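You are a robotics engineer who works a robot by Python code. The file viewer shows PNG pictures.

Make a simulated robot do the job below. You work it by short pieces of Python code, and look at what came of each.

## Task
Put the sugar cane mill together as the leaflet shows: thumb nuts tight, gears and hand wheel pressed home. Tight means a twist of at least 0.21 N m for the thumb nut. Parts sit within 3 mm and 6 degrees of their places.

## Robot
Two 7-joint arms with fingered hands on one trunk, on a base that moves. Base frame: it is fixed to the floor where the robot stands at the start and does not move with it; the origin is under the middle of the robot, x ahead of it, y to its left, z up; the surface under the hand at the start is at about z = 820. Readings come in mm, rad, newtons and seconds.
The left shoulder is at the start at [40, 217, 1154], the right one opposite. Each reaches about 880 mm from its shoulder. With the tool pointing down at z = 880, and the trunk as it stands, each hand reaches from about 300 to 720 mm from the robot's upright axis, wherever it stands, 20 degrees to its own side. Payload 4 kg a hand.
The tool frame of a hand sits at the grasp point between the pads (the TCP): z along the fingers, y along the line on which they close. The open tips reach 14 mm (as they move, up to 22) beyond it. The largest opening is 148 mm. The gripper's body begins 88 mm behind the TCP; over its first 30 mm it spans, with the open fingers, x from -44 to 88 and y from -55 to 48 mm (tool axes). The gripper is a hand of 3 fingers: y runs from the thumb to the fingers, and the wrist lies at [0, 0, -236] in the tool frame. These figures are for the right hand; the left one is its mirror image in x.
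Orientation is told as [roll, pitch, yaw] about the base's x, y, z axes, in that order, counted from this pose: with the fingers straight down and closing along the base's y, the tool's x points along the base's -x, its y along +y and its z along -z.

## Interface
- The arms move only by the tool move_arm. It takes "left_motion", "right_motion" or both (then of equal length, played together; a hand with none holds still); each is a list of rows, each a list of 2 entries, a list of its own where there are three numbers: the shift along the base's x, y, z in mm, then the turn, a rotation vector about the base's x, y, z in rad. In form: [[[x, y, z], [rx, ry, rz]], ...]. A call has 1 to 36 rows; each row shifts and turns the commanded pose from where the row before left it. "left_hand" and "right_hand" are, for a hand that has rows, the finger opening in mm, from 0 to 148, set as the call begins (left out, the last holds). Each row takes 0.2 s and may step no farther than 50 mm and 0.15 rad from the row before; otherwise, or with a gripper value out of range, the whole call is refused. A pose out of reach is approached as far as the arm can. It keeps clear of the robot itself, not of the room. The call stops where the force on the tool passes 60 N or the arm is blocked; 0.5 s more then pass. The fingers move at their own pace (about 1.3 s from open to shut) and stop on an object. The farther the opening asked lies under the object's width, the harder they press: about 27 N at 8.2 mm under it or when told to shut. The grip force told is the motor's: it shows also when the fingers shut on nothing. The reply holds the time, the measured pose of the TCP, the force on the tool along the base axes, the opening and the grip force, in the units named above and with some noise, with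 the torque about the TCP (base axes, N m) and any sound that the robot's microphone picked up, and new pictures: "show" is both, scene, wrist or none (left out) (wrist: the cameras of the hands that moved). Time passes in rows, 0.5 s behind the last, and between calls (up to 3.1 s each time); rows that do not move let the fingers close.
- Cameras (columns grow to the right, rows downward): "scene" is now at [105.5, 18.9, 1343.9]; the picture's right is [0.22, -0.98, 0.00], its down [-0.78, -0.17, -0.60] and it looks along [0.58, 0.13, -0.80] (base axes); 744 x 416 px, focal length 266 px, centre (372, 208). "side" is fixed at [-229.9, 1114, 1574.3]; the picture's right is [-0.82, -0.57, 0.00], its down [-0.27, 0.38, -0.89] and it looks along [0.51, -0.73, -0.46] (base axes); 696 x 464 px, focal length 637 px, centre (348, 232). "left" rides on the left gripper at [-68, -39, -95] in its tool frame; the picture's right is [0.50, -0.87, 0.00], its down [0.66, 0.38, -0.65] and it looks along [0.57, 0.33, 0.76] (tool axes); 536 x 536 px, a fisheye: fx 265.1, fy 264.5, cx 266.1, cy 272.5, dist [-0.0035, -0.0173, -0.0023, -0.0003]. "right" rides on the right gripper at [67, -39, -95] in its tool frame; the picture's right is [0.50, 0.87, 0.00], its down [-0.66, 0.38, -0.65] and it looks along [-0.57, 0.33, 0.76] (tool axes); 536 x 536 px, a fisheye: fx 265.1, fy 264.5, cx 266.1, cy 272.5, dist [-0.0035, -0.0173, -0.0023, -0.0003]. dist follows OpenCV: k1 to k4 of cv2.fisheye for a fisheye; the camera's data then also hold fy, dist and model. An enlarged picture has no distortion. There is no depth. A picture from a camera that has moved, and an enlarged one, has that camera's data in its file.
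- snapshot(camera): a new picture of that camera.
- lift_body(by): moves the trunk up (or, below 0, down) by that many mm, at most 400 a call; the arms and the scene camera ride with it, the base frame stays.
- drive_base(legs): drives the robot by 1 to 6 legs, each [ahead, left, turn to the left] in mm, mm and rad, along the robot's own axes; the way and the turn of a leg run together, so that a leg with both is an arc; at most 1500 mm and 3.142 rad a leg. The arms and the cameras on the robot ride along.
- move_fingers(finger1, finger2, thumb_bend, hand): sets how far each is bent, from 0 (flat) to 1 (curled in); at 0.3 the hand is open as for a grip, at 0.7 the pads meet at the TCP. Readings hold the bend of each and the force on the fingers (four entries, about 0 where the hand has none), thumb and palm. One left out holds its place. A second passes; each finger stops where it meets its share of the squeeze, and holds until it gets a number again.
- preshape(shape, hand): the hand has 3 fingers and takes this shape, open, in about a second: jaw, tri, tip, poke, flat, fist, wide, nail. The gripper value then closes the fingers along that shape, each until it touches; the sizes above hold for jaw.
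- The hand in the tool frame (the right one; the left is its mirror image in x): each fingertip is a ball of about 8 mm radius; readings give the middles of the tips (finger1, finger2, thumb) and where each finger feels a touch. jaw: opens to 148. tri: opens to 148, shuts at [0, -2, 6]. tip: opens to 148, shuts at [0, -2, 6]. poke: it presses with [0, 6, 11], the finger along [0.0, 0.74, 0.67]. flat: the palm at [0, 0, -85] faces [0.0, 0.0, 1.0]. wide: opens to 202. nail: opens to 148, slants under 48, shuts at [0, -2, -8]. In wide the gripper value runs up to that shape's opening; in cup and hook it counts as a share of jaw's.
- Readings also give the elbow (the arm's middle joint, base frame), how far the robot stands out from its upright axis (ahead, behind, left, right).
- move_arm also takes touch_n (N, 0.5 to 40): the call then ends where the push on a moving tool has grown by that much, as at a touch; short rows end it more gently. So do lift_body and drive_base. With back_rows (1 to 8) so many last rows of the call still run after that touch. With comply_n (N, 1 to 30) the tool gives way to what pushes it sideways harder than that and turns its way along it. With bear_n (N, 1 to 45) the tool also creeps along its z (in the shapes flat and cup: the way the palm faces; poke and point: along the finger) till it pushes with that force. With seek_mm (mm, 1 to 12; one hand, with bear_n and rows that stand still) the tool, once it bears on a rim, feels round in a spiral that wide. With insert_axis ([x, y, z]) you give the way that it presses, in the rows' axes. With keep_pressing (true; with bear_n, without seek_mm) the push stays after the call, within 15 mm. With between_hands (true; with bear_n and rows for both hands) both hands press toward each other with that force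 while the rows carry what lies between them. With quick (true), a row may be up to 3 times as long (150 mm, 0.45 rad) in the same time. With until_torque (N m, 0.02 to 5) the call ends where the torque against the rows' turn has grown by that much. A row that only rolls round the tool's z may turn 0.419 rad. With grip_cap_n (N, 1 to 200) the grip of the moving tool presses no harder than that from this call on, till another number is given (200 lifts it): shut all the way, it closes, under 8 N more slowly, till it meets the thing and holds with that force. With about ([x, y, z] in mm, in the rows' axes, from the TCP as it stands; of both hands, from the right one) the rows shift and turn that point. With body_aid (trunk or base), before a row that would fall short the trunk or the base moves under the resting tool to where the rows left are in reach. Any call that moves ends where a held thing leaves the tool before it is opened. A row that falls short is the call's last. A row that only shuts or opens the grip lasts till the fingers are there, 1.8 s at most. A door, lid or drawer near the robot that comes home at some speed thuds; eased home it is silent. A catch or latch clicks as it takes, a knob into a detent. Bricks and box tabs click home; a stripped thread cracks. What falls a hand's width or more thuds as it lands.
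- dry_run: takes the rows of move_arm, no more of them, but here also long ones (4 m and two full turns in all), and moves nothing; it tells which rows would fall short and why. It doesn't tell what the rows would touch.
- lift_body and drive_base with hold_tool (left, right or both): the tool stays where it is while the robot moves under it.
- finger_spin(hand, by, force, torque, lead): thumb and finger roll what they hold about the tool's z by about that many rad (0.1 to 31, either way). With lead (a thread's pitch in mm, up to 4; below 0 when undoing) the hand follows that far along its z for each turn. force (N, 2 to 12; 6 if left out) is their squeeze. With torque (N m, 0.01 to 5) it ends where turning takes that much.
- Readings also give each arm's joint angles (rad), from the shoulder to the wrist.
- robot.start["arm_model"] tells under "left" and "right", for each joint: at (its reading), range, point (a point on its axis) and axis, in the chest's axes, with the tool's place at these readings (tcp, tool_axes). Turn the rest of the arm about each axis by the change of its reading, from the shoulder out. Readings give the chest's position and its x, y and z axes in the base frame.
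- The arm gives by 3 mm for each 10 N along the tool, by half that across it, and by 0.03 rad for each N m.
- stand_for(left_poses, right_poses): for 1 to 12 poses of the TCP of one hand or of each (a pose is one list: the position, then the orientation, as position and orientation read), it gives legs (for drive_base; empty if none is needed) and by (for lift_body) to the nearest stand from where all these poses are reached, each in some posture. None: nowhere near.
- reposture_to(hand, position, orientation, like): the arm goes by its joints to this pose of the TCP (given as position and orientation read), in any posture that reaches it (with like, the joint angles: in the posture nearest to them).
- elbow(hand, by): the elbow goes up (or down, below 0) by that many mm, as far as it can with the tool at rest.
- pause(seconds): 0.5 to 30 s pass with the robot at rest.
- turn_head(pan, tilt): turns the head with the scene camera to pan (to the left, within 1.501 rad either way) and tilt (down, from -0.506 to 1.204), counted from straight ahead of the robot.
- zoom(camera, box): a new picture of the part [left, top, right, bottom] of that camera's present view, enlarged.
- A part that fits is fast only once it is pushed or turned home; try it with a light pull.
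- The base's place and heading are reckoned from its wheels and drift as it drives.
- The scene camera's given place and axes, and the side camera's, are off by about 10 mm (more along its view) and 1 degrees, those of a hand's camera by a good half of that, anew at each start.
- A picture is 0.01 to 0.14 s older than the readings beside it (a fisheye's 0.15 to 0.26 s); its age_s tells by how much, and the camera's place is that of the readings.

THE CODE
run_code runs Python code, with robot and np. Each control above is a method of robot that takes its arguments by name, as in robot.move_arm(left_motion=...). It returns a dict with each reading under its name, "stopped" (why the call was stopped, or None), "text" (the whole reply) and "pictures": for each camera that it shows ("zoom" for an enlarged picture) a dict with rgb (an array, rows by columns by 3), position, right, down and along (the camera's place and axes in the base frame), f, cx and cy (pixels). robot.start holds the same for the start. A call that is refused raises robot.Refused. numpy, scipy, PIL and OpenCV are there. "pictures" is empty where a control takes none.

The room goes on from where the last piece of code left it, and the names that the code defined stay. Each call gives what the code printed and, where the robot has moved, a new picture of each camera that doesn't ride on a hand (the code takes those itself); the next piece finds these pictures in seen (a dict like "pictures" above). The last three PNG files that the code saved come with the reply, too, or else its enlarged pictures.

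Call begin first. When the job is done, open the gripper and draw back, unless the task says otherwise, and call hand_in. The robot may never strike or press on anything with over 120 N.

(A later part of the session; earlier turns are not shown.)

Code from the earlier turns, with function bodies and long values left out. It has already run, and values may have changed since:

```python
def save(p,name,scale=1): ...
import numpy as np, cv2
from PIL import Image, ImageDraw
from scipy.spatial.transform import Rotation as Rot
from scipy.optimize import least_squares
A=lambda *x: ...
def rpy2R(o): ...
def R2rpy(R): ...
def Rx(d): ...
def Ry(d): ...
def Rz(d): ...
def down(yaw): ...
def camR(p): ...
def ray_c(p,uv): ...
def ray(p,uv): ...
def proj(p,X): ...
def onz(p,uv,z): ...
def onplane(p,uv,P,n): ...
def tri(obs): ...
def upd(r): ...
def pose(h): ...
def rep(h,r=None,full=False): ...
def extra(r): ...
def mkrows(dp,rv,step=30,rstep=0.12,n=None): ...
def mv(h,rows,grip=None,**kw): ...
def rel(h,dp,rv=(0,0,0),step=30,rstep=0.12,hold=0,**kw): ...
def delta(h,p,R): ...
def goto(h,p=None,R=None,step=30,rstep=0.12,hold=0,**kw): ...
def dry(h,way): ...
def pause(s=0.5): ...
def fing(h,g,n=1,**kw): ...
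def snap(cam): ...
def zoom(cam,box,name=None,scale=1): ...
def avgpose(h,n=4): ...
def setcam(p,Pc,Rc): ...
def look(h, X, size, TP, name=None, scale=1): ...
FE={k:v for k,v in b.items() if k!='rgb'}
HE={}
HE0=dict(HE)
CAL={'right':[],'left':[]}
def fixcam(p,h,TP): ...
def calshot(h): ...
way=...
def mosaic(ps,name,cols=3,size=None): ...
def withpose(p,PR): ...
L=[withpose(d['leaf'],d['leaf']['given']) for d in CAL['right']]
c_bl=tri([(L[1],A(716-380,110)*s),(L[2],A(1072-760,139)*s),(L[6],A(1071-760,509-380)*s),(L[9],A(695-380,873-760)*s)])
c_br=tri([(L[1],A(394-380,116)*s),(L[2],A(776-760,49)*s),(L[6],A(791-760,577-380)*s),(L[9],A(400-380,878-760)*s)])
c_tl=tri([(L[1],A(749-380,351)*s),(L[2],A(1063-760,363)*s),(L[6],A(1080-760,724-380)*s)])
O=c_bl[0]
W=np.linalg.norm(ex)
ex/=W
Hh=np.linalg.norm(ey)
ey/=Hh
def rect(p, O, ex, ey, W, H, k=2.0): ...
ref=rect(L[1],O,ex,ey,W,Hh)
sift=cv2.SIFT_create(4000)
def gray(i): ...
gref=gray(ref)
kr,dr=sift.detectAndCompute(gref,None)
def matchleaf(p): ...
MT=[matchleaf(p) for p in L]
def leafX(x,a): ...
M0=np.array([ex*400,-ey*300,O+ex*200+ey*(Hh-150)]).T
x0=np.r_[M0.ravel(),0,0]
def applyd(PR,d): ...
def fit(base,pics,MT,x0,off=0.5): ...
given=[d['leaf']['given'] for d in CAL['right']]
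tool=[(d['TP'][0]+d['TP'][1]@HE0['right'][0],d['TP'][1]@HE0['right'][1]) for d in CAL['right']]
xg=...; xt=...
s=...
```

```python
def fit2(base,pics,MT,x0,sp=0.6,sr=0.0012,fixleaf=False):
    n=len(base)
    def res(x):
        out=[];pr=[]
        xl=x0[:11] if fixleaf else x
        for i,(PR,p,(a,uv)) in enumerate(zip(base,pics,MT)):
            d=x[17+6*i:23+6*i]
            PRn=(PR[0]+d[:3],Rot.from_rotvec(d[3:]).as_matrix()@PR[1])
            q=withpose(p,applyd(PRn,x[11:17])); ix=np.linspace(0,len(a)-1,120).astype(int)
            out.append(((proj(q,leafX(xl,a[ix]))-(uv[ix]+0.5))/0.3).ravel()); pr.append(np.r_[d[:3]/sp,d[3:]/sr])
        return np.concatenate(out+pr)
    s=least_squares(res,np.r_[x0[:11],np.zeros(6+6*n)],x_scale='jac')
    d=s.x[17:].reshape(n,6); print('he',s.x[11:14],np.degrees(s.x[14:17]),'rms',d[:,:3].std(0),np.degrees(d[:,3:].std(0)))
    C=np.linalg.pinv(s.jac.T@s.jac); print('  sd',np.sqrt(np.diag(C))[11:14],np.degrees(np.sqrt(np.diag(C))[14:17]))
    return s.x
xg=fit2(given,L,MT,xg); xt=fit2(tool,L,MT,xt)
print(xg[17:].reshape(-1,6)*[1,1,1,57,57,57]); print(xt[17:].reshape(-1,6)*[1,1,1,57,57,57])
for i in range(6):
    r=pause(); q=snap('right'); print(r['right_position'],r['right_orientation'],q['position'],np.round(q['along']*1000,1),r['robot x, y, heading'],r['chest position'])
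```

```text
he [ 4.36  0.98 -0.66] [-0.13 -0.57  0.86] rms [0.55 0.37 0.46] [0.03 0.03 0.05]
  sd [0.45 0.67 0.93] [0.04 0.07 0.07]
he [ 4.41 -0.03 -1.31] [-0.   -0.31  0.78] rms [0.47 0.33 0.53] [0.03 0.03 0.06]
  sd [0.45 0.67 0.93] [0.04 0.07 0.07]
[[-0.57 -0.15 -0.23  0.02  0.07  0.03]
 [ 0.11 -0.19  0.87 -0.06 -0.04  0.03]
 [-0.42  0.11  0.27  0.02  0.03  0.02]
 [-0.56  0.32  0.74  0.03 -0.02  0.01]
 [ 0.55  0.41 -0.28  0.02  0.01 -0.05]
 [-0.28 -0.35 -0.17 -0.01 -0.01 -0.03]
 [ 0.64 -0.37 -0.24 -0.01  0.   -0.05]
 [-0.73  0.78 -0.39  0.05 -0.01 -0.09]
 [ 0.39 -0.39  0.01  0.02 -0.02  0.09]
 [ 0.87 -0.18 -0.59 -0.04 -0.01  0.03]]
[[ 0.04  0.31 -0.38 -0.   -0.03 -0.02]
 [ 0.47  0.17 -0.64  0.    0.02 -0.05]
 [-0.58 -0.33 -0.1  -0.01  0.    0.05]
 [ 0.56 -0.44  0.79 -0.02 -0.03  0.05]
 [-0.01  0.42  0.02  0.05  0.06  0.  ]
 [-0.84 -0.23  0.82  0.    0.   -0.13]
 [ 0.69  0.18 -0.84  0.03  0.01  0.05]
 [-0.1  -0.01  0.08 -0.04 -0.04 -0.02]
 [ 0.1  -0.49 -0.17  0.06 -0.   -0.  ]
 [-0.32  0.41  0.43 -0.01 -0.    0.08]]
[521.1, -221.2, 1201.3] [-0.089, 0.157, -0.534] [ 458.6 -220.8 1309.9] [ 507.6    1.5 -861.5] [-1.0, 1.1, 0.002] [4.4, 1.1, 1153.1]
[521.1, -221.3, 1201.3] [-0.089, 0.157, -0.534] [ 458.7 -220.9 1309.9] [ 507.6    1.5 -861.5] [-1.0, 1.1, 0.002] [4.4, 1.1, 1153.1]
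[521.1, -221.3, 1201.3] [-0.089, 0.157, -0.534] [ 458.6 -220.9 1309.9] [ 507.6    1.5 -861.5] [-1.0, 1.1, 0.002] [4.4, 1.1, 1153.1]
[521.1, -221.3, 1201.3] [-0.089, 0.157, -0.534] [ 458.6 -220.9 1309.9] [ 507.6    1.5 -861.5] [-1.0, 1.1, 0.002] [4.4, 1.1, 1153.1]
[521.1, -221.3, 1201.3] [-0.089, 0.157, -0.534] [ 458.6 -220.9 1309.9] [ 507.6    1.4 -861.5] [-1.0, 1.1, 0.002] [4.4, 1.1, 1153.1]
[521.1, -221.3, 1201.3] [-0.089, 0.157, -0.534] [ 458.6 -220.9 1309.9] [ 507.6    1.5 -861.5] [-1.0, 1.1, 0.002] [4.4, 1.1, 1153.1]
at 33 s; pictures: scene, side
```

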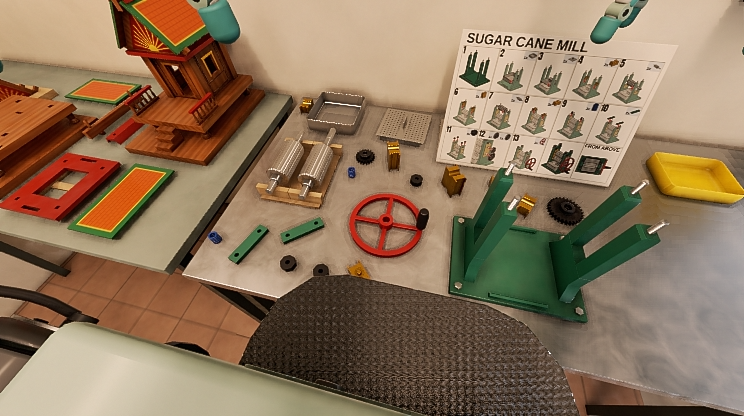

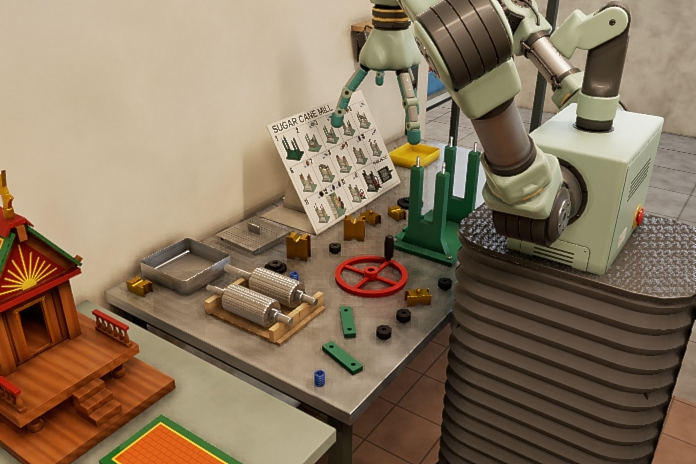

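```python
NOM={}
def nominal(h):
    ts=[d['TP'][1].T@(d['fe']['given'][0]-d['TP'][0]) for d in CAL[h]]
    Rs=[d['TP'][1].T@d['fe']['given'][1] for d in CAL[h]]
    return np.mean(ts,0),Rot.from_matrix(np.array(Rs)).mean().as_matrix()
NOM['right']=nominal('right'); print(NOM['right'])
def efftool(h,TP,given):
    t,Rc=NOM[h]; R2=given[1]@Rc.T; R=Rot.from_matrix(np.array([TP[1],R2])).mean().as_matrix()
    return 0.5*(TP[0]+given[0]-R2@t),R
def nomcam(h,TP): return TP[0]+TP[1]@NOM[h][0],TP[1]@NOM[h][1]
avg=[nomcam('right',efftool('right',d['TP'],d['fe']['given'])) for d in CAL['right']]
xa=fit2(avg,L,MT,xg,sp=0.4,sr=0.0008)
HE['right']=applyd(NOM['right'],xa[11:17]); print(HE['right'])
lib4=r'''
def fixcam(p,h,TP=None):
    if 'given' not in p: p['given']=(A(p['position']),camR(p))
    TP=TP or pose(h); p['tool0']=TP
    TP=efftool(h,TP,p['given']) if h in NOM else TP
    p['tool']=TP; p['hand']=h
    t,Rc=HE[h]; return setcam(p,TP[0]+TP[1]@t,TP[1]@Rc)
def fe(h): return fixcam(snap(h),h)
def look(h,X,size,name=None,scale=1):
    TP=pose(h); t,Rc=HE[h]; b=setcam(dict(FE),TP[0]+TP[1]@t,TP[1]@Rc); uv=proj(b,X)[0]
    hw=max(20,size/np.linalg.norm(A(X)-b['position'])*265)
    box=np.clip([uv[0]-hw,uv[1]-hw,uv[0]+hw,uv[1]+hw],0,536)
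    p=fixcam(zoom(h,box),h)
    if name: save(p,name,scale)
    return p
def lookat(h,C,X,roll=0):
    """tool pose so that the camera sits at C and sees X near the TCP direction"""
    pass
def ortho(p,c,half,z=None,k=4,ex=(0,-1,0),ey=(1,0,0)):
    """view of a plane through c; picture right = ex, up = ey"""
    hx,hy=(half,half) if np.isscalar(half) else half
    a,b=np.meshgrid((np.arange(int(2*hx*k))+.5)/k-hx,hy-(np.arange(int(2*hy*k))+.5)/k)
    X=A(c)+a.reshape(-1,1)*A(ex)+b.reshape(-1,1)*A(ey)
    uv=(proj(p,X)-0.5).astype(np.float32).reshape(a.shape+(2,))
    return cv2.remap(np.asarray(p['rgb']).astype(np.uint8),uv[...,0],uv[...,1],cv2.INTER_CUBIC)
def draw(p,segs,name=None,scale=2,gamma=1.0,col=(255,0,255)):
    rgb=np.asarray(p['rgb']).astype(float); rgb=(255*(rgb/255)**gamma).astype(np.uint8)
    im=cv2.resize(rgb,None,fx=scale,fy=scale,interpolation=cv2.INTER_CUBIC)
    for s in segs:
        s=np.atleast_2d(A(s))
        if len(s)==1:
            u,v=proj(p,s)[0]*scale-0.5
            if abs(u)<1e4 and abs(v)<1e4: cv2.drawMarker(im,(int(round(u)),int(round(v))),col,cv2.MARKER_CROSS,12,1)
        else:
            if p.get('model')=='fisheye': s=np.concatenate([np.linspace(s[i],s[i+1],6) for i in range(len(s)-1)])
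            uv=np.clip(proj(p,s)*scale-0.5,-1e4,1e4)
            cv2.polylines(im,[np.round(uv*16).astype(np.int32)],False,col,1,cv2.LINE_AA,4)
    if name: Image.fromarray(im).save(name)
    return im
def circ(c,r,n=(0,0,1),N=36):
    n=A(n)/np.linalg.norm(n); a=np.cross(n,(1,0,0) if abs(n[0])<0.9 else (0,1,0)); a/=np.linalg.norm(a); b=np.cross(n,a)
    t=np.linspace(0,2*np.pi,N+1)[:,None]; return A(c)+r*(np.cos(t)*a+np.sin(t)*b)
def boxe(c,size,R=np.eye(3)):
    s=A(size)/2; P=lambda *k: A(c)+R@(s*A(k))
    o=[[P(-1,-1,z),P(1,-1,z),P(1,1,z),P(-1,1,z),P(-1,-1,z)] for z in(-1,1)]
    return o+[[P(x,y,-1),P(x,y,1)] for x in(-1,1) for y in(-1,1)]
'''
open('lib4.py','w').write(lib4); exec(lib4)
MV=[]
# tilt so that the camera looks more steeply down
way=[((430,-220,1150),Ry(10)@down(-30)),((400,-330,1130),Rx(10)@down(60)),((400,-110,1130),Rx(-10)@down(-75))]
dry('right',way)
for P,R in way:
    goto('right',P,R); rep('right'); MV.append(look('right',(410,-220,930),150))
for p,n in zip(MV,'abc'): save(p,n+'.png',2)
```

```text
(array([ 68.26, -39.32, -94.85]), array([[ 0.5 , -0.66, -0.57],
       [ 0.87,  0.38,  0.33],
       [-0.  , -0.65,  0.76]]))
he [ 4.39  0.52 -0.49] [-0.11 -0.52  0.81] rms [0.36 0.23 0.33] [0.02 0.02 0.04]
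  sd [0.33 0.47 0.66] [0.03 0.05 0.05]
(array([ 70.39, -35.48, -95.55]), array([[ 0.49, -0.66, -0.57],
       [ 0.87,  0.37,  0.32],
       [-0.  , -0.66,  0.76]]))
dry: right hand would fall short: row 3 (row 3: joint 6, 7 at its end (1 is at the shoulder); short by 13.0 mm and 0.14 rad; another posture of the arm reaches the last pose; with body_aid the robot looks for a place from which the rows are in reach)
right fingertips at the last pose, as now bent (base frame): [[421.0, -33.0, 1109.0], [458.0, -168.0, 1134.0], [320.0, -132.0, 1127.0]]
   >> right joints allow a turn about the tool's z of: [1.047, -5.236]
   !! off [0.3 3.9 0.1] [-0.12  0.13  0.13]
right pos [429.7, -223.9, 1149.9] rpy [ -4.9   8.6 -30.5] F [0.3, 0.0, 0.4] T [-0.02, 0.01, 0.03] gap 147.9 grip 0.0 stop: None
   >> right joints allow a turn about the tool's z of: [2.793, -3.491]
   !! off [ 0.3 -5.4  0.9] [-0.08 -0.02 -0.04]
right pos [399.7, -324.6, 1129.1] rpy [ 5.1 -8.7 59.6] F [-0.4, 0.5, 0.3] T [-0.03, 0.03, 0.0] gap 147.9 grip 0.0 stop: None
   >> right hand out of reach, approached as far as the arm can: row 20 (row 20: joint 6, 7 at its end (1 is at the shoulder); short by 11.0 mm and 0.122 rad) | right joints allow a turn about the tool's z of: [0.0, -6.283]
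   !! off [-1.8 13.6  0.8] [-0.22 -0.52 -7.33]
right pos [401.8, -123.6, 1129.2] rpy [ -3.   -9.3 -67.4] F [-0.6, 0.1, -0.1] T [-0.04, -0.01, -0.07] gap 147.9 grip 0.1 stop: None
at 43 s; pictures: scene, side, a.png, b.png, c.png
```

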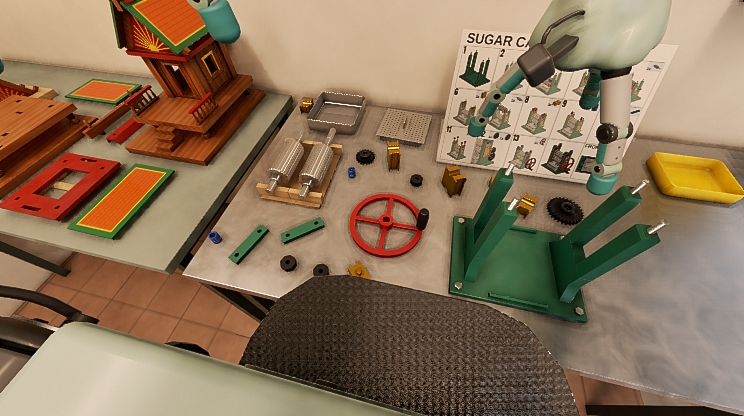

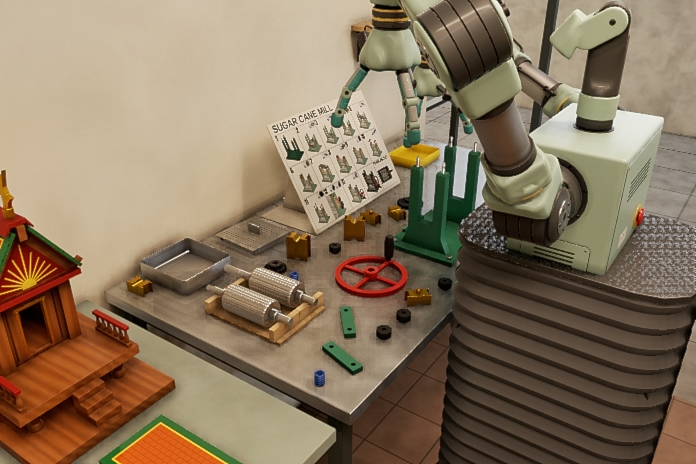

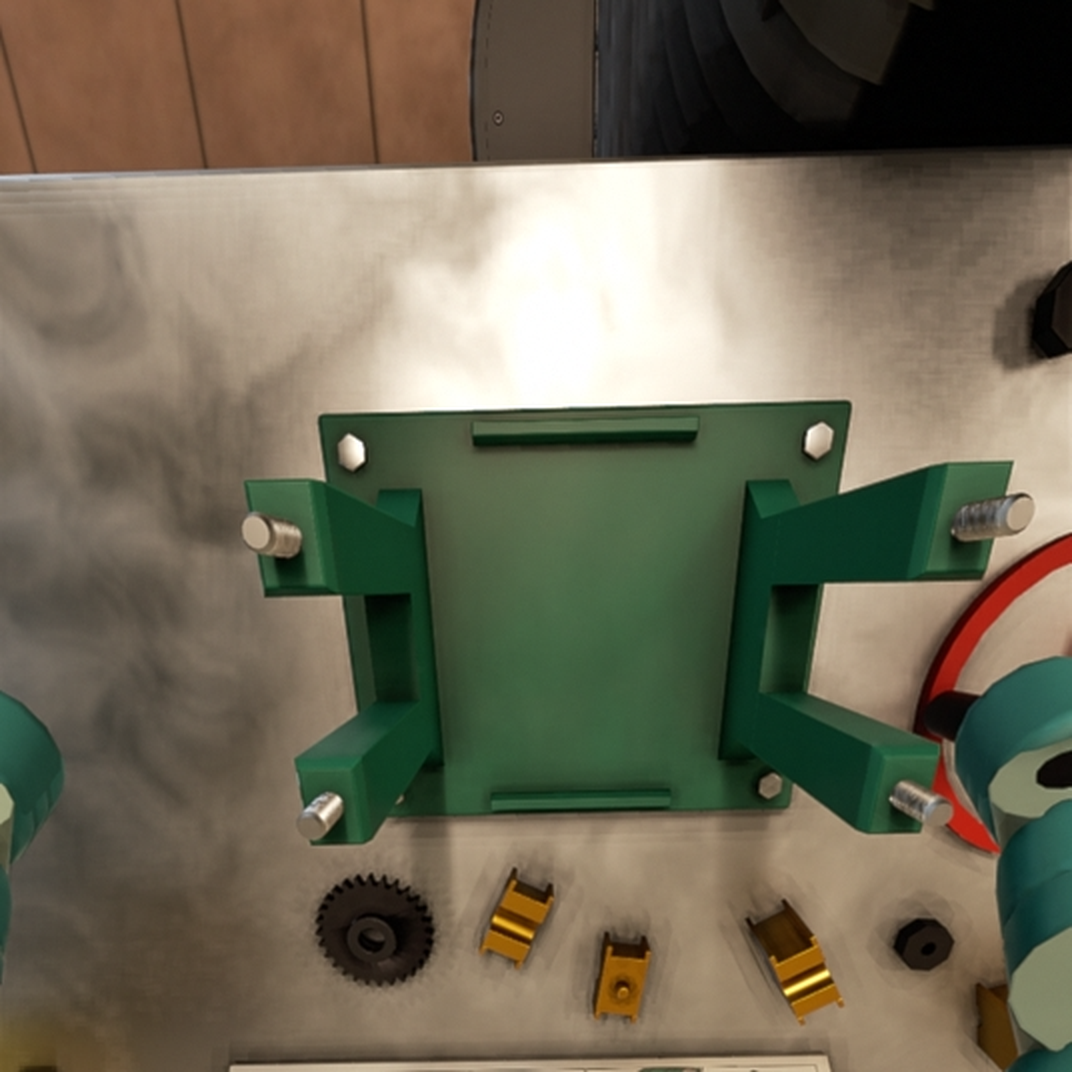

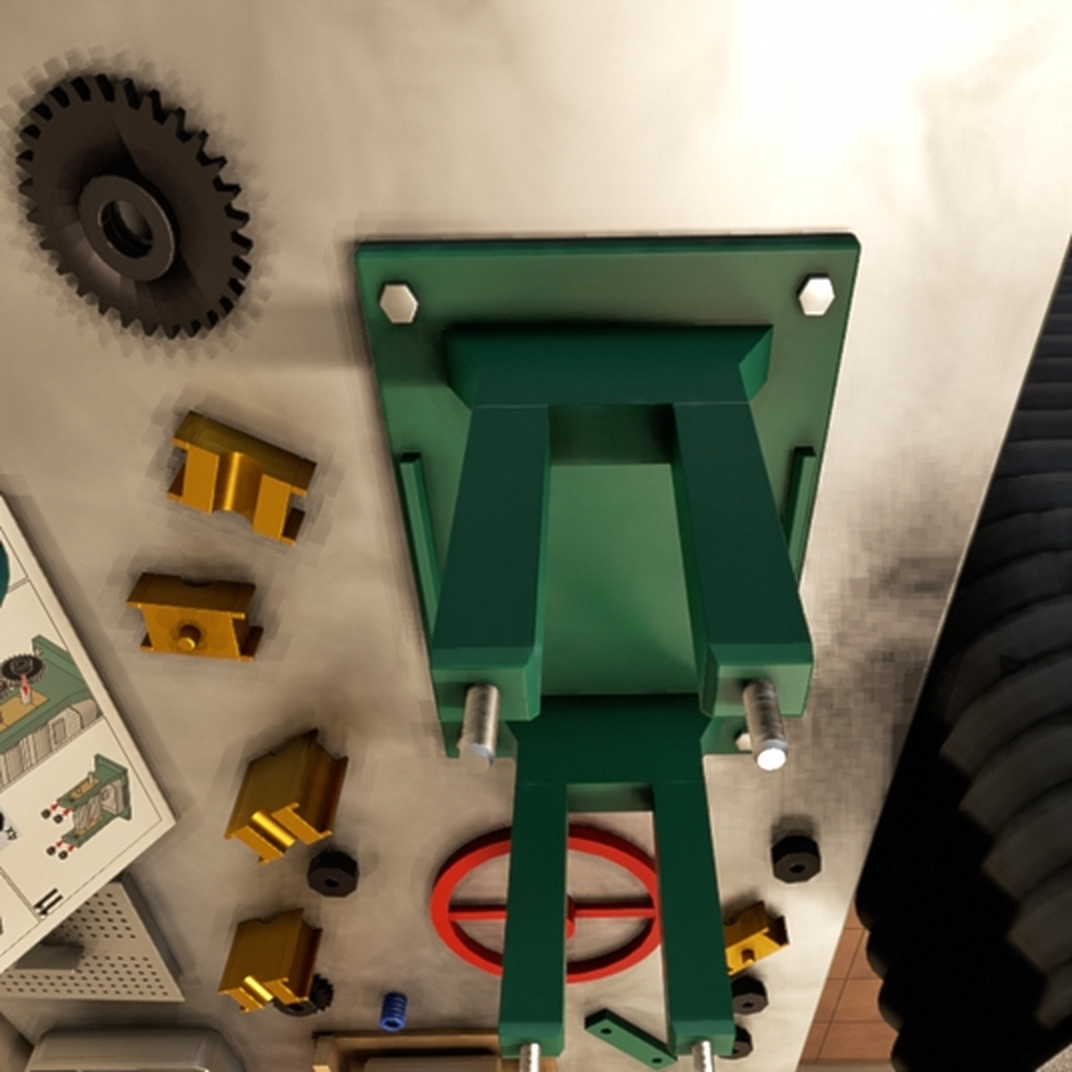

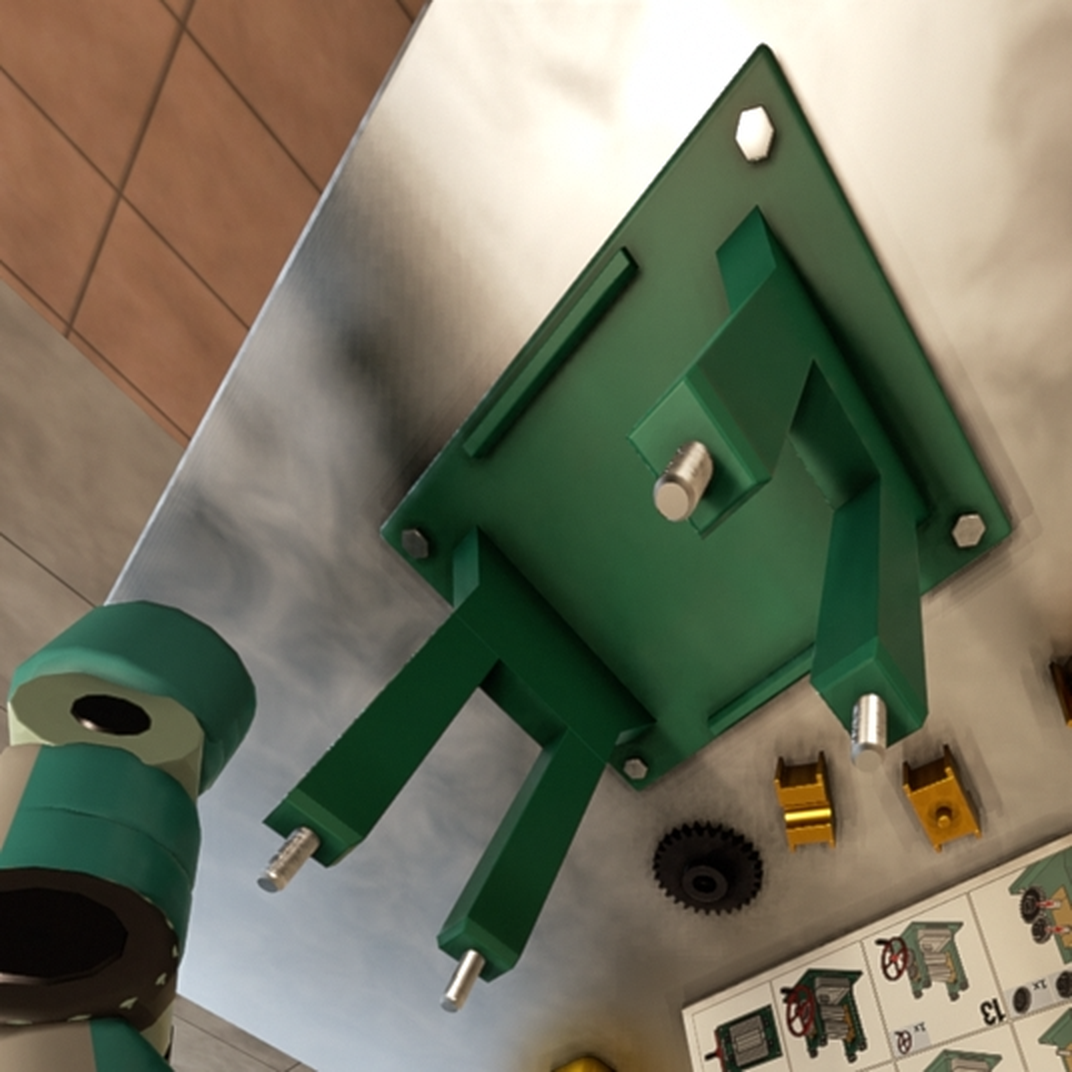

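```python
def T(name,views,uvs,s=2):
    X,e=tri([(v,A(uv)/s) for v,uv in zip(views,uvs) if uv is not None]); print(name,X,e); return X
F={}
for n,uvs in {'studRF':[(256,529),(769,757),(270,885)],'studRB':[(312,823),(481,757),(449,1003)],'studLF':[(1019,512),None,(675,501)],'studLB':[(938,811),None,(867,758)],
 'boltRF':[(351,452),(817,296),(413,545)],'boltRB':[None,(398,304),(635,770)],'boltLF':[(818,440),None,(754,136)],'boltLB':[(769,786),None,(968,532)],
 'slotR_if':[(410,595),(672,463),(498,660)],'slotR_ib':[(414,702),(551,464),(566,730)],'slotR_ob':[None,(548,405),None if 0 else (545,748)],'slotL_if':[(771,586),None,(790,430)],'slotL_ib':[(761,693),None,(834,510)],'slotL_of':[(816,585),None,(814,360)],'slotL_ob':[(806,692),None,(880,477)],
 'postRF_of':[(245,480),(811,663),(263,824)],'postRB_ob':[(311,844),(433,670),None],'postLF_of':[(1013,461),None,(692,368)],
 'ribF_Rend_in':[(474,436),(803,447),(468,446)],'footR_of':[(380,490),(773,325),None],'footR_if':[(421,490),None,(476,529)],'footL_if':[(748,481),None,(716,253)],'footL_of':[(789,480),None,(757,207)],
 'baseRF':[(320,418),(858,248),(382,533)],'baseLF':[(850,403),None,(763,48)],
 'gearL':[(371,939),(126,227),(704,884)],'pinTop2':[(623,991),(187,640),(943,820)],'nut3':[(929,947),(330,873),None]}.items():
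    F[n]=T(n,MV,uvs)
```

```text
studRF [ 356.43 -280.42 1058.68] [1.85, 1.71, 0.18]
studRB [ 421.27 -280.56 1057.45] [1.02, 1.04, 0.15]
studLF [ 355.51 -111.21 1058.11] [0.69, 0.69]
studLB [ 421.   -111.47 1057.35] [0.57, 0.57]
boltRF [ 314.27 -300.36  841.14] [1.51, 1.72, 0.29]
boltRB [ 464.63 -300.19  840.5 ] [0.78, 0.78]
boltLF [313.42 -91.78 840.54] [0.85, 0.85]
boltLB [463.08 -91.72 839.59] [0.75, 0.75]
slotR_if [ 368.84 -271.    902.09] [0.81, 0.86, 0.11]
slotR_ib [ 409.57 -272.39  902.71] [1.47, 1.31, 0.71]
slotR_ob [ 410.54 -289.56  899.96] [0.29, 0.29]
slotL_if [ 373.56 -120.03  902.12] [5.94, 5.94]
slotL_ib [ 408.22 -120.32  902.68] [0.13, 0.13]
slotL_of [ 368.55 -101.84  898.72] [0.73, 0.73]
slotL_ob [ 408.3  -101.38  905.5 ] [0.55, 0.55]
postRF_of [ 344.86 -288.22 1035.6 ] [1.6, 1.66, 0.09]
postRB_ob [ 433.15 -288.42 1036.12] [0.96, 0.96]
postLF_of [ 343.49 -101.99 1032.23] [0.58, 0.58]
ribF_Rend_in [ 308.5  -245.59  837.86] [0.85, 2.92, 2.27]
footR_of [ 327.83 -289.74  836.03] [1.65, 1.65]
footR_if [ 327.8  -270.45  839.89] [0.86, 0.86]
footL_if [ 327.11 -120.63  838.58] [0.65, 0.65]
footL_of [ 327.11 -101.69  837.83] [0.73, 0.73]
baseRF [ 301.2  -313.04  834.51] [1.63, 1.65, 0.19]
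baseLF [300.07 -78.23 834.97] [0.85, 0.85]
gearL [ 551.39 -324.25  839.69] [2.13, 1.71, 0.42]
pinTop2 [ 583.69 -169.1   852.13] [1.68, 1.68, 0.18]
nut3 [570.7   30.82 823.57] [1.59, 1.59]
at 43 s; pictures: none, as the robot has not moved
```

```python
for p in MV:
    P,R=p['tool0']; print(P, R.T@(p['given'][0]-P)-NOM['right'][0], p['age_s'])
rep('right'); pause(); rep('right'); pause(); rep('right')
p=look('right',(410,-220,930),150); print(p['position']-MV[2]['position'])
print(proj(p,F['studLF'])*2,proj(MV[2],F['studLF'])*2)
a=gray(p['rgb']).astype(np.float32);b_=gray(MV[2]['rgb']).astype(np.float32); print(cv2.phaseCorrelate(a,b_),p['cx'],MV[2]['cx'],p['cy'],MV[2]['cy'],p['f'],MV[2]['f'])
r=rel('right',(0,-60,0)); rep('right'); pause(); rep('right'); pause(); rep('right')
r=rel('right',(0,-20,0)); rep('right'); pause(); rep('right')
```

```text
[ 429.7 -223.9 1149.9] [2.07 0.65 1.22] 0.181
[ 399.7 -324.6 1129.1] [-1.37 -1.16  0.31] 0.167
[ 401.8 -123.6 1129.2] [-0.65  0.41 -0.7 ] 0.187
right pos [401.8, -123.6, 1129.2] rpy [ -3.   -9.3 -67.4] F [-0.6, 0.1, -0.1] T [-0.04, -0.01, -0.07] gap 147.9 grip 0.1 stop: None
right pos [401.8, -123.3, 1128.8] rpy [ -3.   -9.3 -67.4] F [0.1, 0.0, -0.4] T [0.01, 0.01, -0.03] gap 147.9 grip 0.1 stop: None
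right pos [401.7, -123.3, 1128.8] rpy [ -3.   -9.3 -67.4] F [-0.1, 0.6, 0.7] T [0.01, -0.01, -0.02] gap 147.9 grip 0.1 stop: None
[ 0.55  0.55 -0.8 ]
[[668.24 497.64]] [[672.03 498.06]]
((-0.0014338987350015486, 1.200065422476655), 0.8951299076315797) 374.8 374.3 485.4 486.3 383.0 382.8
   >> right joints allow a turn about the tool's z of: [0.0, -6.283]
right pos [401.6, -184.5, 1127.8] rpy [ -2.9  -9.3 -67.3] F [-1.3, 0.3, 0.0] T [-0.05, 0.0, 0.01] gap 147.9 grip 0.0 stop: None
right pos [401.5, -184.7, 1127.9] rpy [ -3.   -9.3 -67.3] F [0.4, 0.3, -0.3] T [0.02, -0.01, -0.02] gap 147.9 grip 0.0 stop: None
right pos [401.7, -184.4, 1127.9] rpy [ -3.   -9.3 -67.3] F [1.1, -0.3, -0.1] T [0.01, 0.0, 0.0] gap 147.9 grip 0.0 stop: None
   >> right joints allow a turn about the tool's z of: [0.0, -6.283]
right pos [402.3, -204.1, 1130.0] rpy [ -3.   -9.3 -67.3] F [-0.1, -1.5, -0.4] T [-0.01, -0.04, 0.0] gap 147.9 grip 0.0 stop: None
right pos [402.4, -203.9, 1130.0] rpy [ -3.   -9.3 -67.3] F [0.0, 0.3, 0.3] T [0.0, -0.01, 0.03] gap 147.9 grip 0.0 stop: None
at 48 s; pictures: scene, side, 107_zoom.png
```

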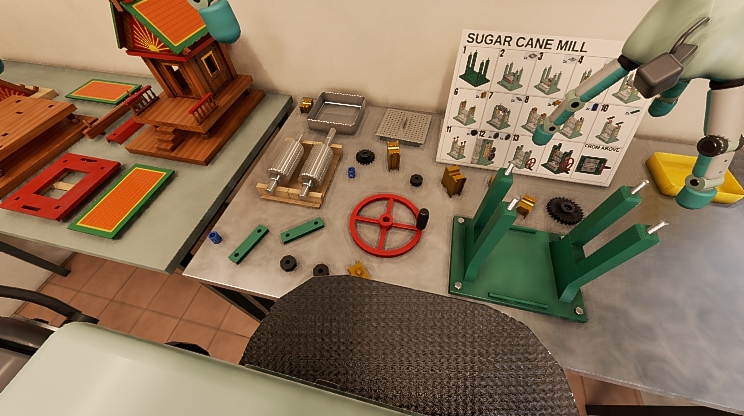

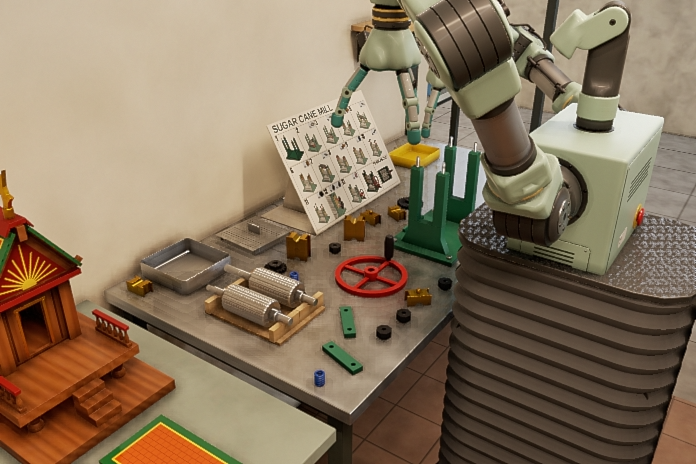

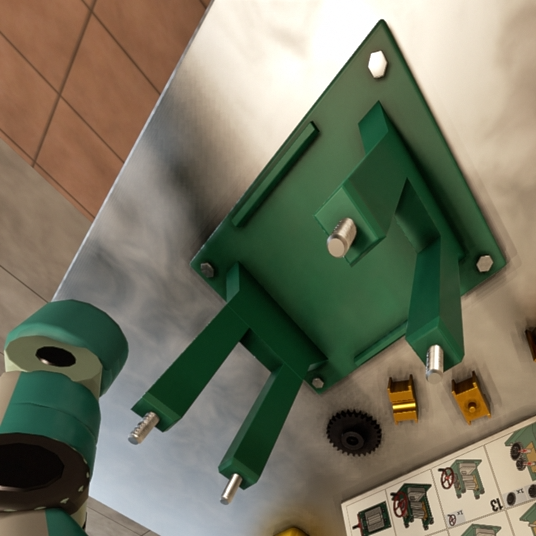

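```python
goto('right',(470,-230,1190),down(-30)); pause()
Pc,Rc=pose('right'); EXP=[]
def shot():
    TP=pose('right'); p=look('right',(720,-230,950),190); EXP.append(dict(cmd=(Pc.copy(),Rc.copy()),TP=TP,p=p))
shot()
tg=[((470,-210,1190),down(-30)),((470,-230,1190),down(-30)),((470,-230,1170),down(-30)),((470,-230,1190),down(-30)),((490,-230,1190),down(-30)),((470,-230,1190),down(-30)),((470,-330,1150),down(0)),((470,-380,1120),down(20)),((500,-400,1120),down(50)),((470,-230,1190),down(-30)),((500,-120,1130),down(-60)),((470,-230,1190),down(-30)),((480,-230,1130),Ry(-40)@down(-30)),((450,-230,1130),Ry(-25)@Rx(25)@down(-20)),((470,-230,1190),down(-30))]
Pn,Rn=A(470,-230,1190),down(-30)
for P,R in tg:
    dp=A(P)-Pn; dR=R@Rn.T; Pn,Rn=A(P),R
    r=rel('right',dp,Rot.from_matrix(dR).as_rotvec()); Pc=Pc+dp; Rc=dR@Rc; pause(); shot()
for e in EXP:
    p=e['p']; a,uv=matchleaf(p); e['m']=(a,uv); PRc=(p['position'],camR(p))
    s=least_squares(lambda d:(proj(withpose(p,applyd(PRc,d)),leafX(xa,a))-uv-0.5).ravel(),np.zeros(6),x_scale='jac')
    C=applyd(PRc,s.x); Rt=C[1]@HE['right'][1].T; Pt=C[0]-Rt@HE['right'][0]; e['true']=(Pt,Rt)
    f=lambda TP: np.r_[TP[0]-Pt,np.degrees(Rot.from_matrix(TP[1]@Rt.T).as_rotvec())]
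    R2=p['given'][1]@NOM['right'][1].T
    print('cmd',f(e['cmd']),'read',f(e['TP']),'given',f((p['given'][0]-R2@NOM['right'][0],R2)))
```

```text
>> right joints allow a turn about the tool's z of: [1.047, -5.061]
   >> right joints allow a turn about the tool's z of: [1.047, -5.236]
   >> right joints allow a turn about the tool's z of: [1.047, -5.061]
   >> right joints allow a turn about the tool's z of: [1.047, -5.236]
   >> right joints allow a turn about the tool's z of: [1.047, -5.061]
   >> right joints allow a turn about the tool's z of: [1.222, -5.061]
   >> right joints allow a turn about the tool's z of: [1.047, -5.061]
   >> right joints allow a turn about the tool's z of: [1.92, -4.363]
   >> right joints allow a turn about the tool's z of: [2.269, -4.014]
   >> right joints allow a turn about the tool's z of: [2.967, -3.316]
   >> right joints allow a turn about the tool's z of: [1.047, -5.061]
   >> right joints allow a turn about the tool's z of: [0.349, -5.934]
   >> right joints allow a turn about the tool's z of: [1.047, -5.061]
   >> right joints allow a turn about the tool's z of: [0.524, -6.283]
   >> right joints allow a turn about the tool's z of: [0.698, -5.411]
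   >> right joints allow a turn about the tool's z of: [1.047, -5.061]
cmd [-0.67 -0.48 -0.45 -0.05 -0.07  0.02] read [-0.67 -0.48 -0.45 -0.05 -0.07  0.02] given [ 0.7  -0.71  0.32  0.   -0.11 -0.02]
cmd [-1.03 -0.31  0.94 -0.03 -0.09  0.07] read [-0.43  0.09 -0.06 -0.03 -0.09  0.07] given [ 0.62 -0.5   0.73 -0.05  0.01  0.01]
cmd [-2.39 -1.53  2.47 -0.04 -0.1   0.09] read [-0.79 -1.33  0.07 -0.04 -0.1   0.09] given [ 0.84  0.5   0.43 -0.05  0.01  0.09]
cmd [-3.52 -0.83  0.88 -0.03 -0.05  0.08] read [ 0.88 -0.63 -0.62 -0.03 -0.05  0.08] given [ 1.17 -0.55  0.37 -0.05 -0.03  0.07]
cmd [-4.19 -1.44 -0.43 -0.03 -0.09  0.07] read [-0.79 -0.74 -0.53 -0.03 -0.09  0.07] given [-0.27 -0.09 -0.01 -0.06 -0.1  -0.02]
cmd [-3.71 -2.55  0.9  -0.04 -0.08  0.07] read [-0.11 -0.45 -0.3  -0.04 -0.08  0.07] given [-0.07 -0.35  0.74 -0.06 -0.1   0.08]
cmd [-4.49 -2.45 -0.51 -0.03 -0.09  0.08] read [-0.99 -1.65 -0.21 -0.   -0.04  0.08] given [-0.16 -0.26 -0.03 -0.05  0.01  0.01]
cmd [-2.57 -1.33  3.52  0.12 -0.34  0.05] read [-0.47 -0.63 -0.08  0.01 -0.06 -0.05] given [ 0.57  0.87 -0.8   0.    0.03  0.02]
cmd [-3.19 -1.82  3.24 -0.   -0.03  0.03] read [-0.39 -0.92 -0.16 -0.06 -0.05  0.05] given [ 0.08  0.73 -0.53 -0.12  0.03 -0.06]
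cmd [-1.86  0.42  0.71 -0.05  0.   -0.1 ] read [ 0.34 -1.08 -0.69  0.02  0.09 -0.11] given [-0.01  0.57  1.01 -0.08 -0.05 -0.13]
cmd [-1.84 -2.69 -0.22 -0.28 -0.44 -0.  ] read [-0.64  0.51 -0.32 -0.1  -0.02 -0.  ] given [-1.17  1.5   0.57 -0.08 -0.06  0.03]
cmd [ 0.98 -3.76 -1.17 -0.14 -0.44  0.13] read [ 0.08 -0.66 -0.87  0.01 -0.02 -0.13] given [ 0.12  0.29 -0.13  0.02 -0.06  0.01]
cmd [ 0.27 -3.06  1.73 -0.33 -0.18  0.21] read [-1.03 -0.66  1.23 -0.06  0.06 -0.07] given [-0.1   0.11  0.49 -0.03 -0.13  0.04]
cmd [-0.89 -2.45  1.58 -0.09 -0.44 -0.2 ] read [-0.29 -0.55 -0.02 -0.01 -0.06  0.08] given [-0.05  0.29  0.5  -0.14 -0.01 -0.04]
cmd [-2.64 -1.21  1.    0.01 -0.01 -0.09] read [-0.14  0.49 -0.9  -0.02 -0.14 -0.02] given [-0.36  0.1  -0.56 -0.07 -0.07 -0.06]
cmd [-3.35 -1.39  2.17 -0.32 -0.12 -0.  ] read [ 0.55 -0.99 -0.73 -0.05 -0.01  0.28] given [-0.4   0.41 -0.05  0.07 -0.03  0.11]
at 78 s; pictures: scene, side, 155_zoom.png, 158_zoom.png, 161_zoom.png
```

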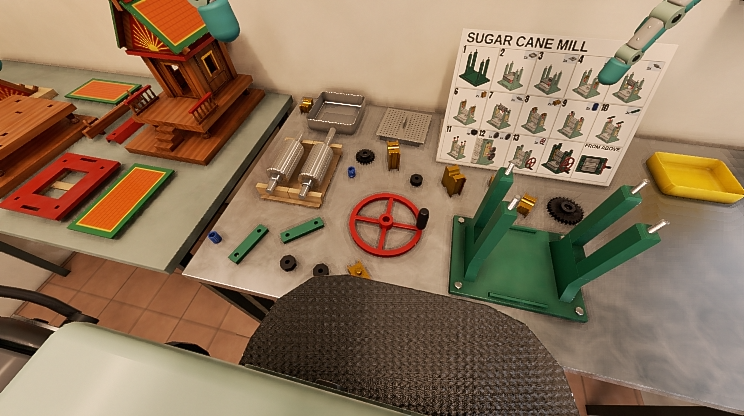

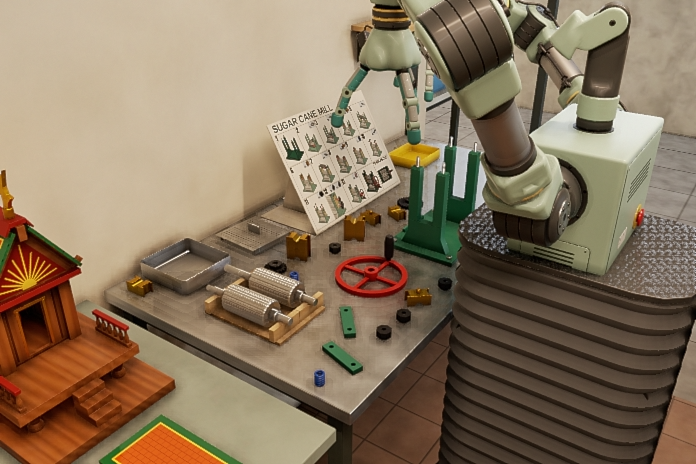

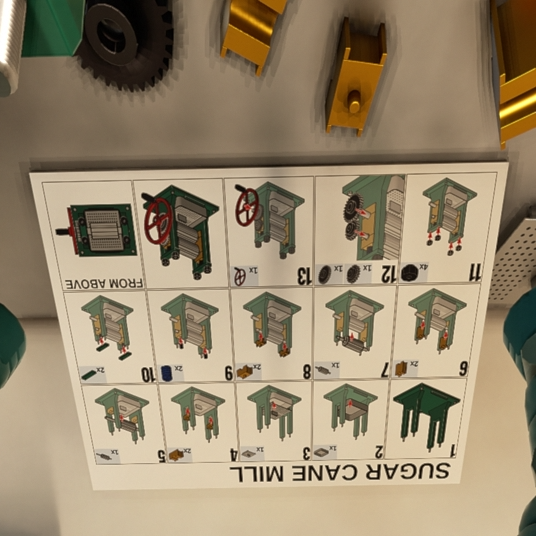

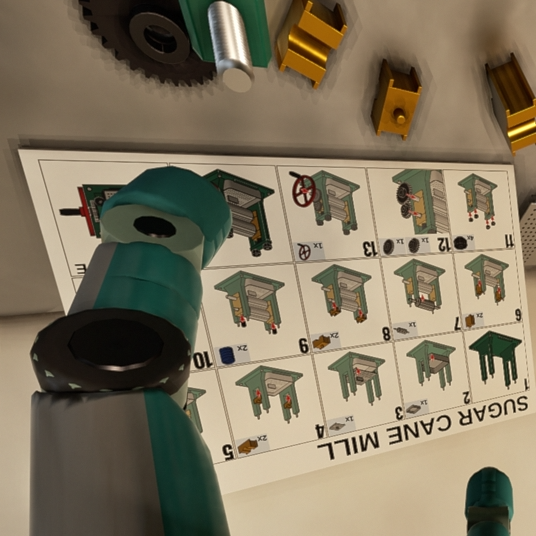

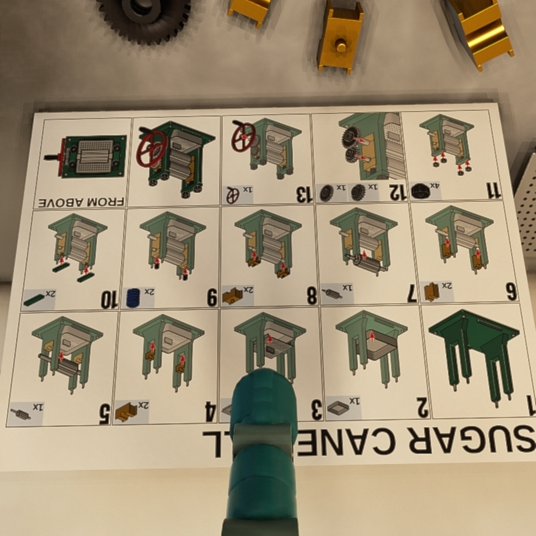

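```python
def extra(r):
    keys=('t:','left_','right_','trunk t','robot x','stands','chest','head')
    L=[l for l in r['text'].split('\n') if (not l.startswith(keys) or 'touch' in l) and 'joints allow' not in l]
    if L: print('   >>',' | '.join(L))
allv=[(d['TP'],d['leaf']['given']) for d in CAL['right']]+[(e['TP'],e['p']['given']) for e in EXP]
ts=[TP[1].T@(g[0]-TP[0]) for TP,g in allv]; Rs=[TP[1].T@g[1] for TP,g in allv]
NOM['right']=(np.mean(ts,0),Rot.from_matrix(np.array(Rs)).mean().as_matrix()); print(NOM['right'][0])
avg=[nomcam('right',efftool('right',TP,g)) for TP,g in allv]
xa=fit2(avg,L+[e['p'] for e in EXP],MT+[e['m'] for e in EXP],xa,sp=0.4,sr=0.0008)
HE['right']=applyd(NOM['right'],xa[11:17]); print(HE['right'][0])
MV2=[]
way=[((430,-200,1150),Ry(10)@down(-30)),((400,-300,1130),Rx(10)@down(60)),((380,-200,1130),Ry(10)@down(130)),((450,-110,1130),down(-60))]
dry('right',way)
for P,R in way:
    goto('right',P,R); pause(); MV2.append(look('right',(390,-196,950),135))
for p,n in zip(MV2,'abc'): save(p,n+'.png',2)
```

```text
[ 68.12 -38.76 -95.15]
he [ 4.35  0.29 -0.74] [-0.1  -0.53  0.82] rms [0.36 0.28 0.32] [0.03 0.02 0.05]
  sd [0.25 0.32 0.45] [0.02 0.03 0.04]
[ 70.51 -35.12 -95.91]
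dry: right hand would fall short: row 4 (row 4: joint 7 at its end (1 is at the shoulder); short by 4.0 mm and 0.087 rad; another posture of the arm reaches the last pose; with body_aid the robot looks for a place from which the rows are in reach)
right fingertips at the last pose, as now bent (base frame): [[448.0, -27.0, 1125.0], [518.0, -150.0, 1125.0], [376.0, -149.0, 1126.0]]
   !! off [ 2.2 -1.4  1.5] [0.31 0.08 0.18]
   !! off [ 0.9  0.5 -3.9] [-0.3  -0.16  0.04]
   >> right hand out of reach, approached as far as the arm can: row 25 (row 25: joint 7 at its end (1 is at the shoulder); short by 4.0 mm and 0.105 rad)
   !! off [ 4.7  2.3 -4.1] [ 0.36 -0.33  6.12]
at 93 s; pictures: scene, side, a.png, b.png, c.png
```

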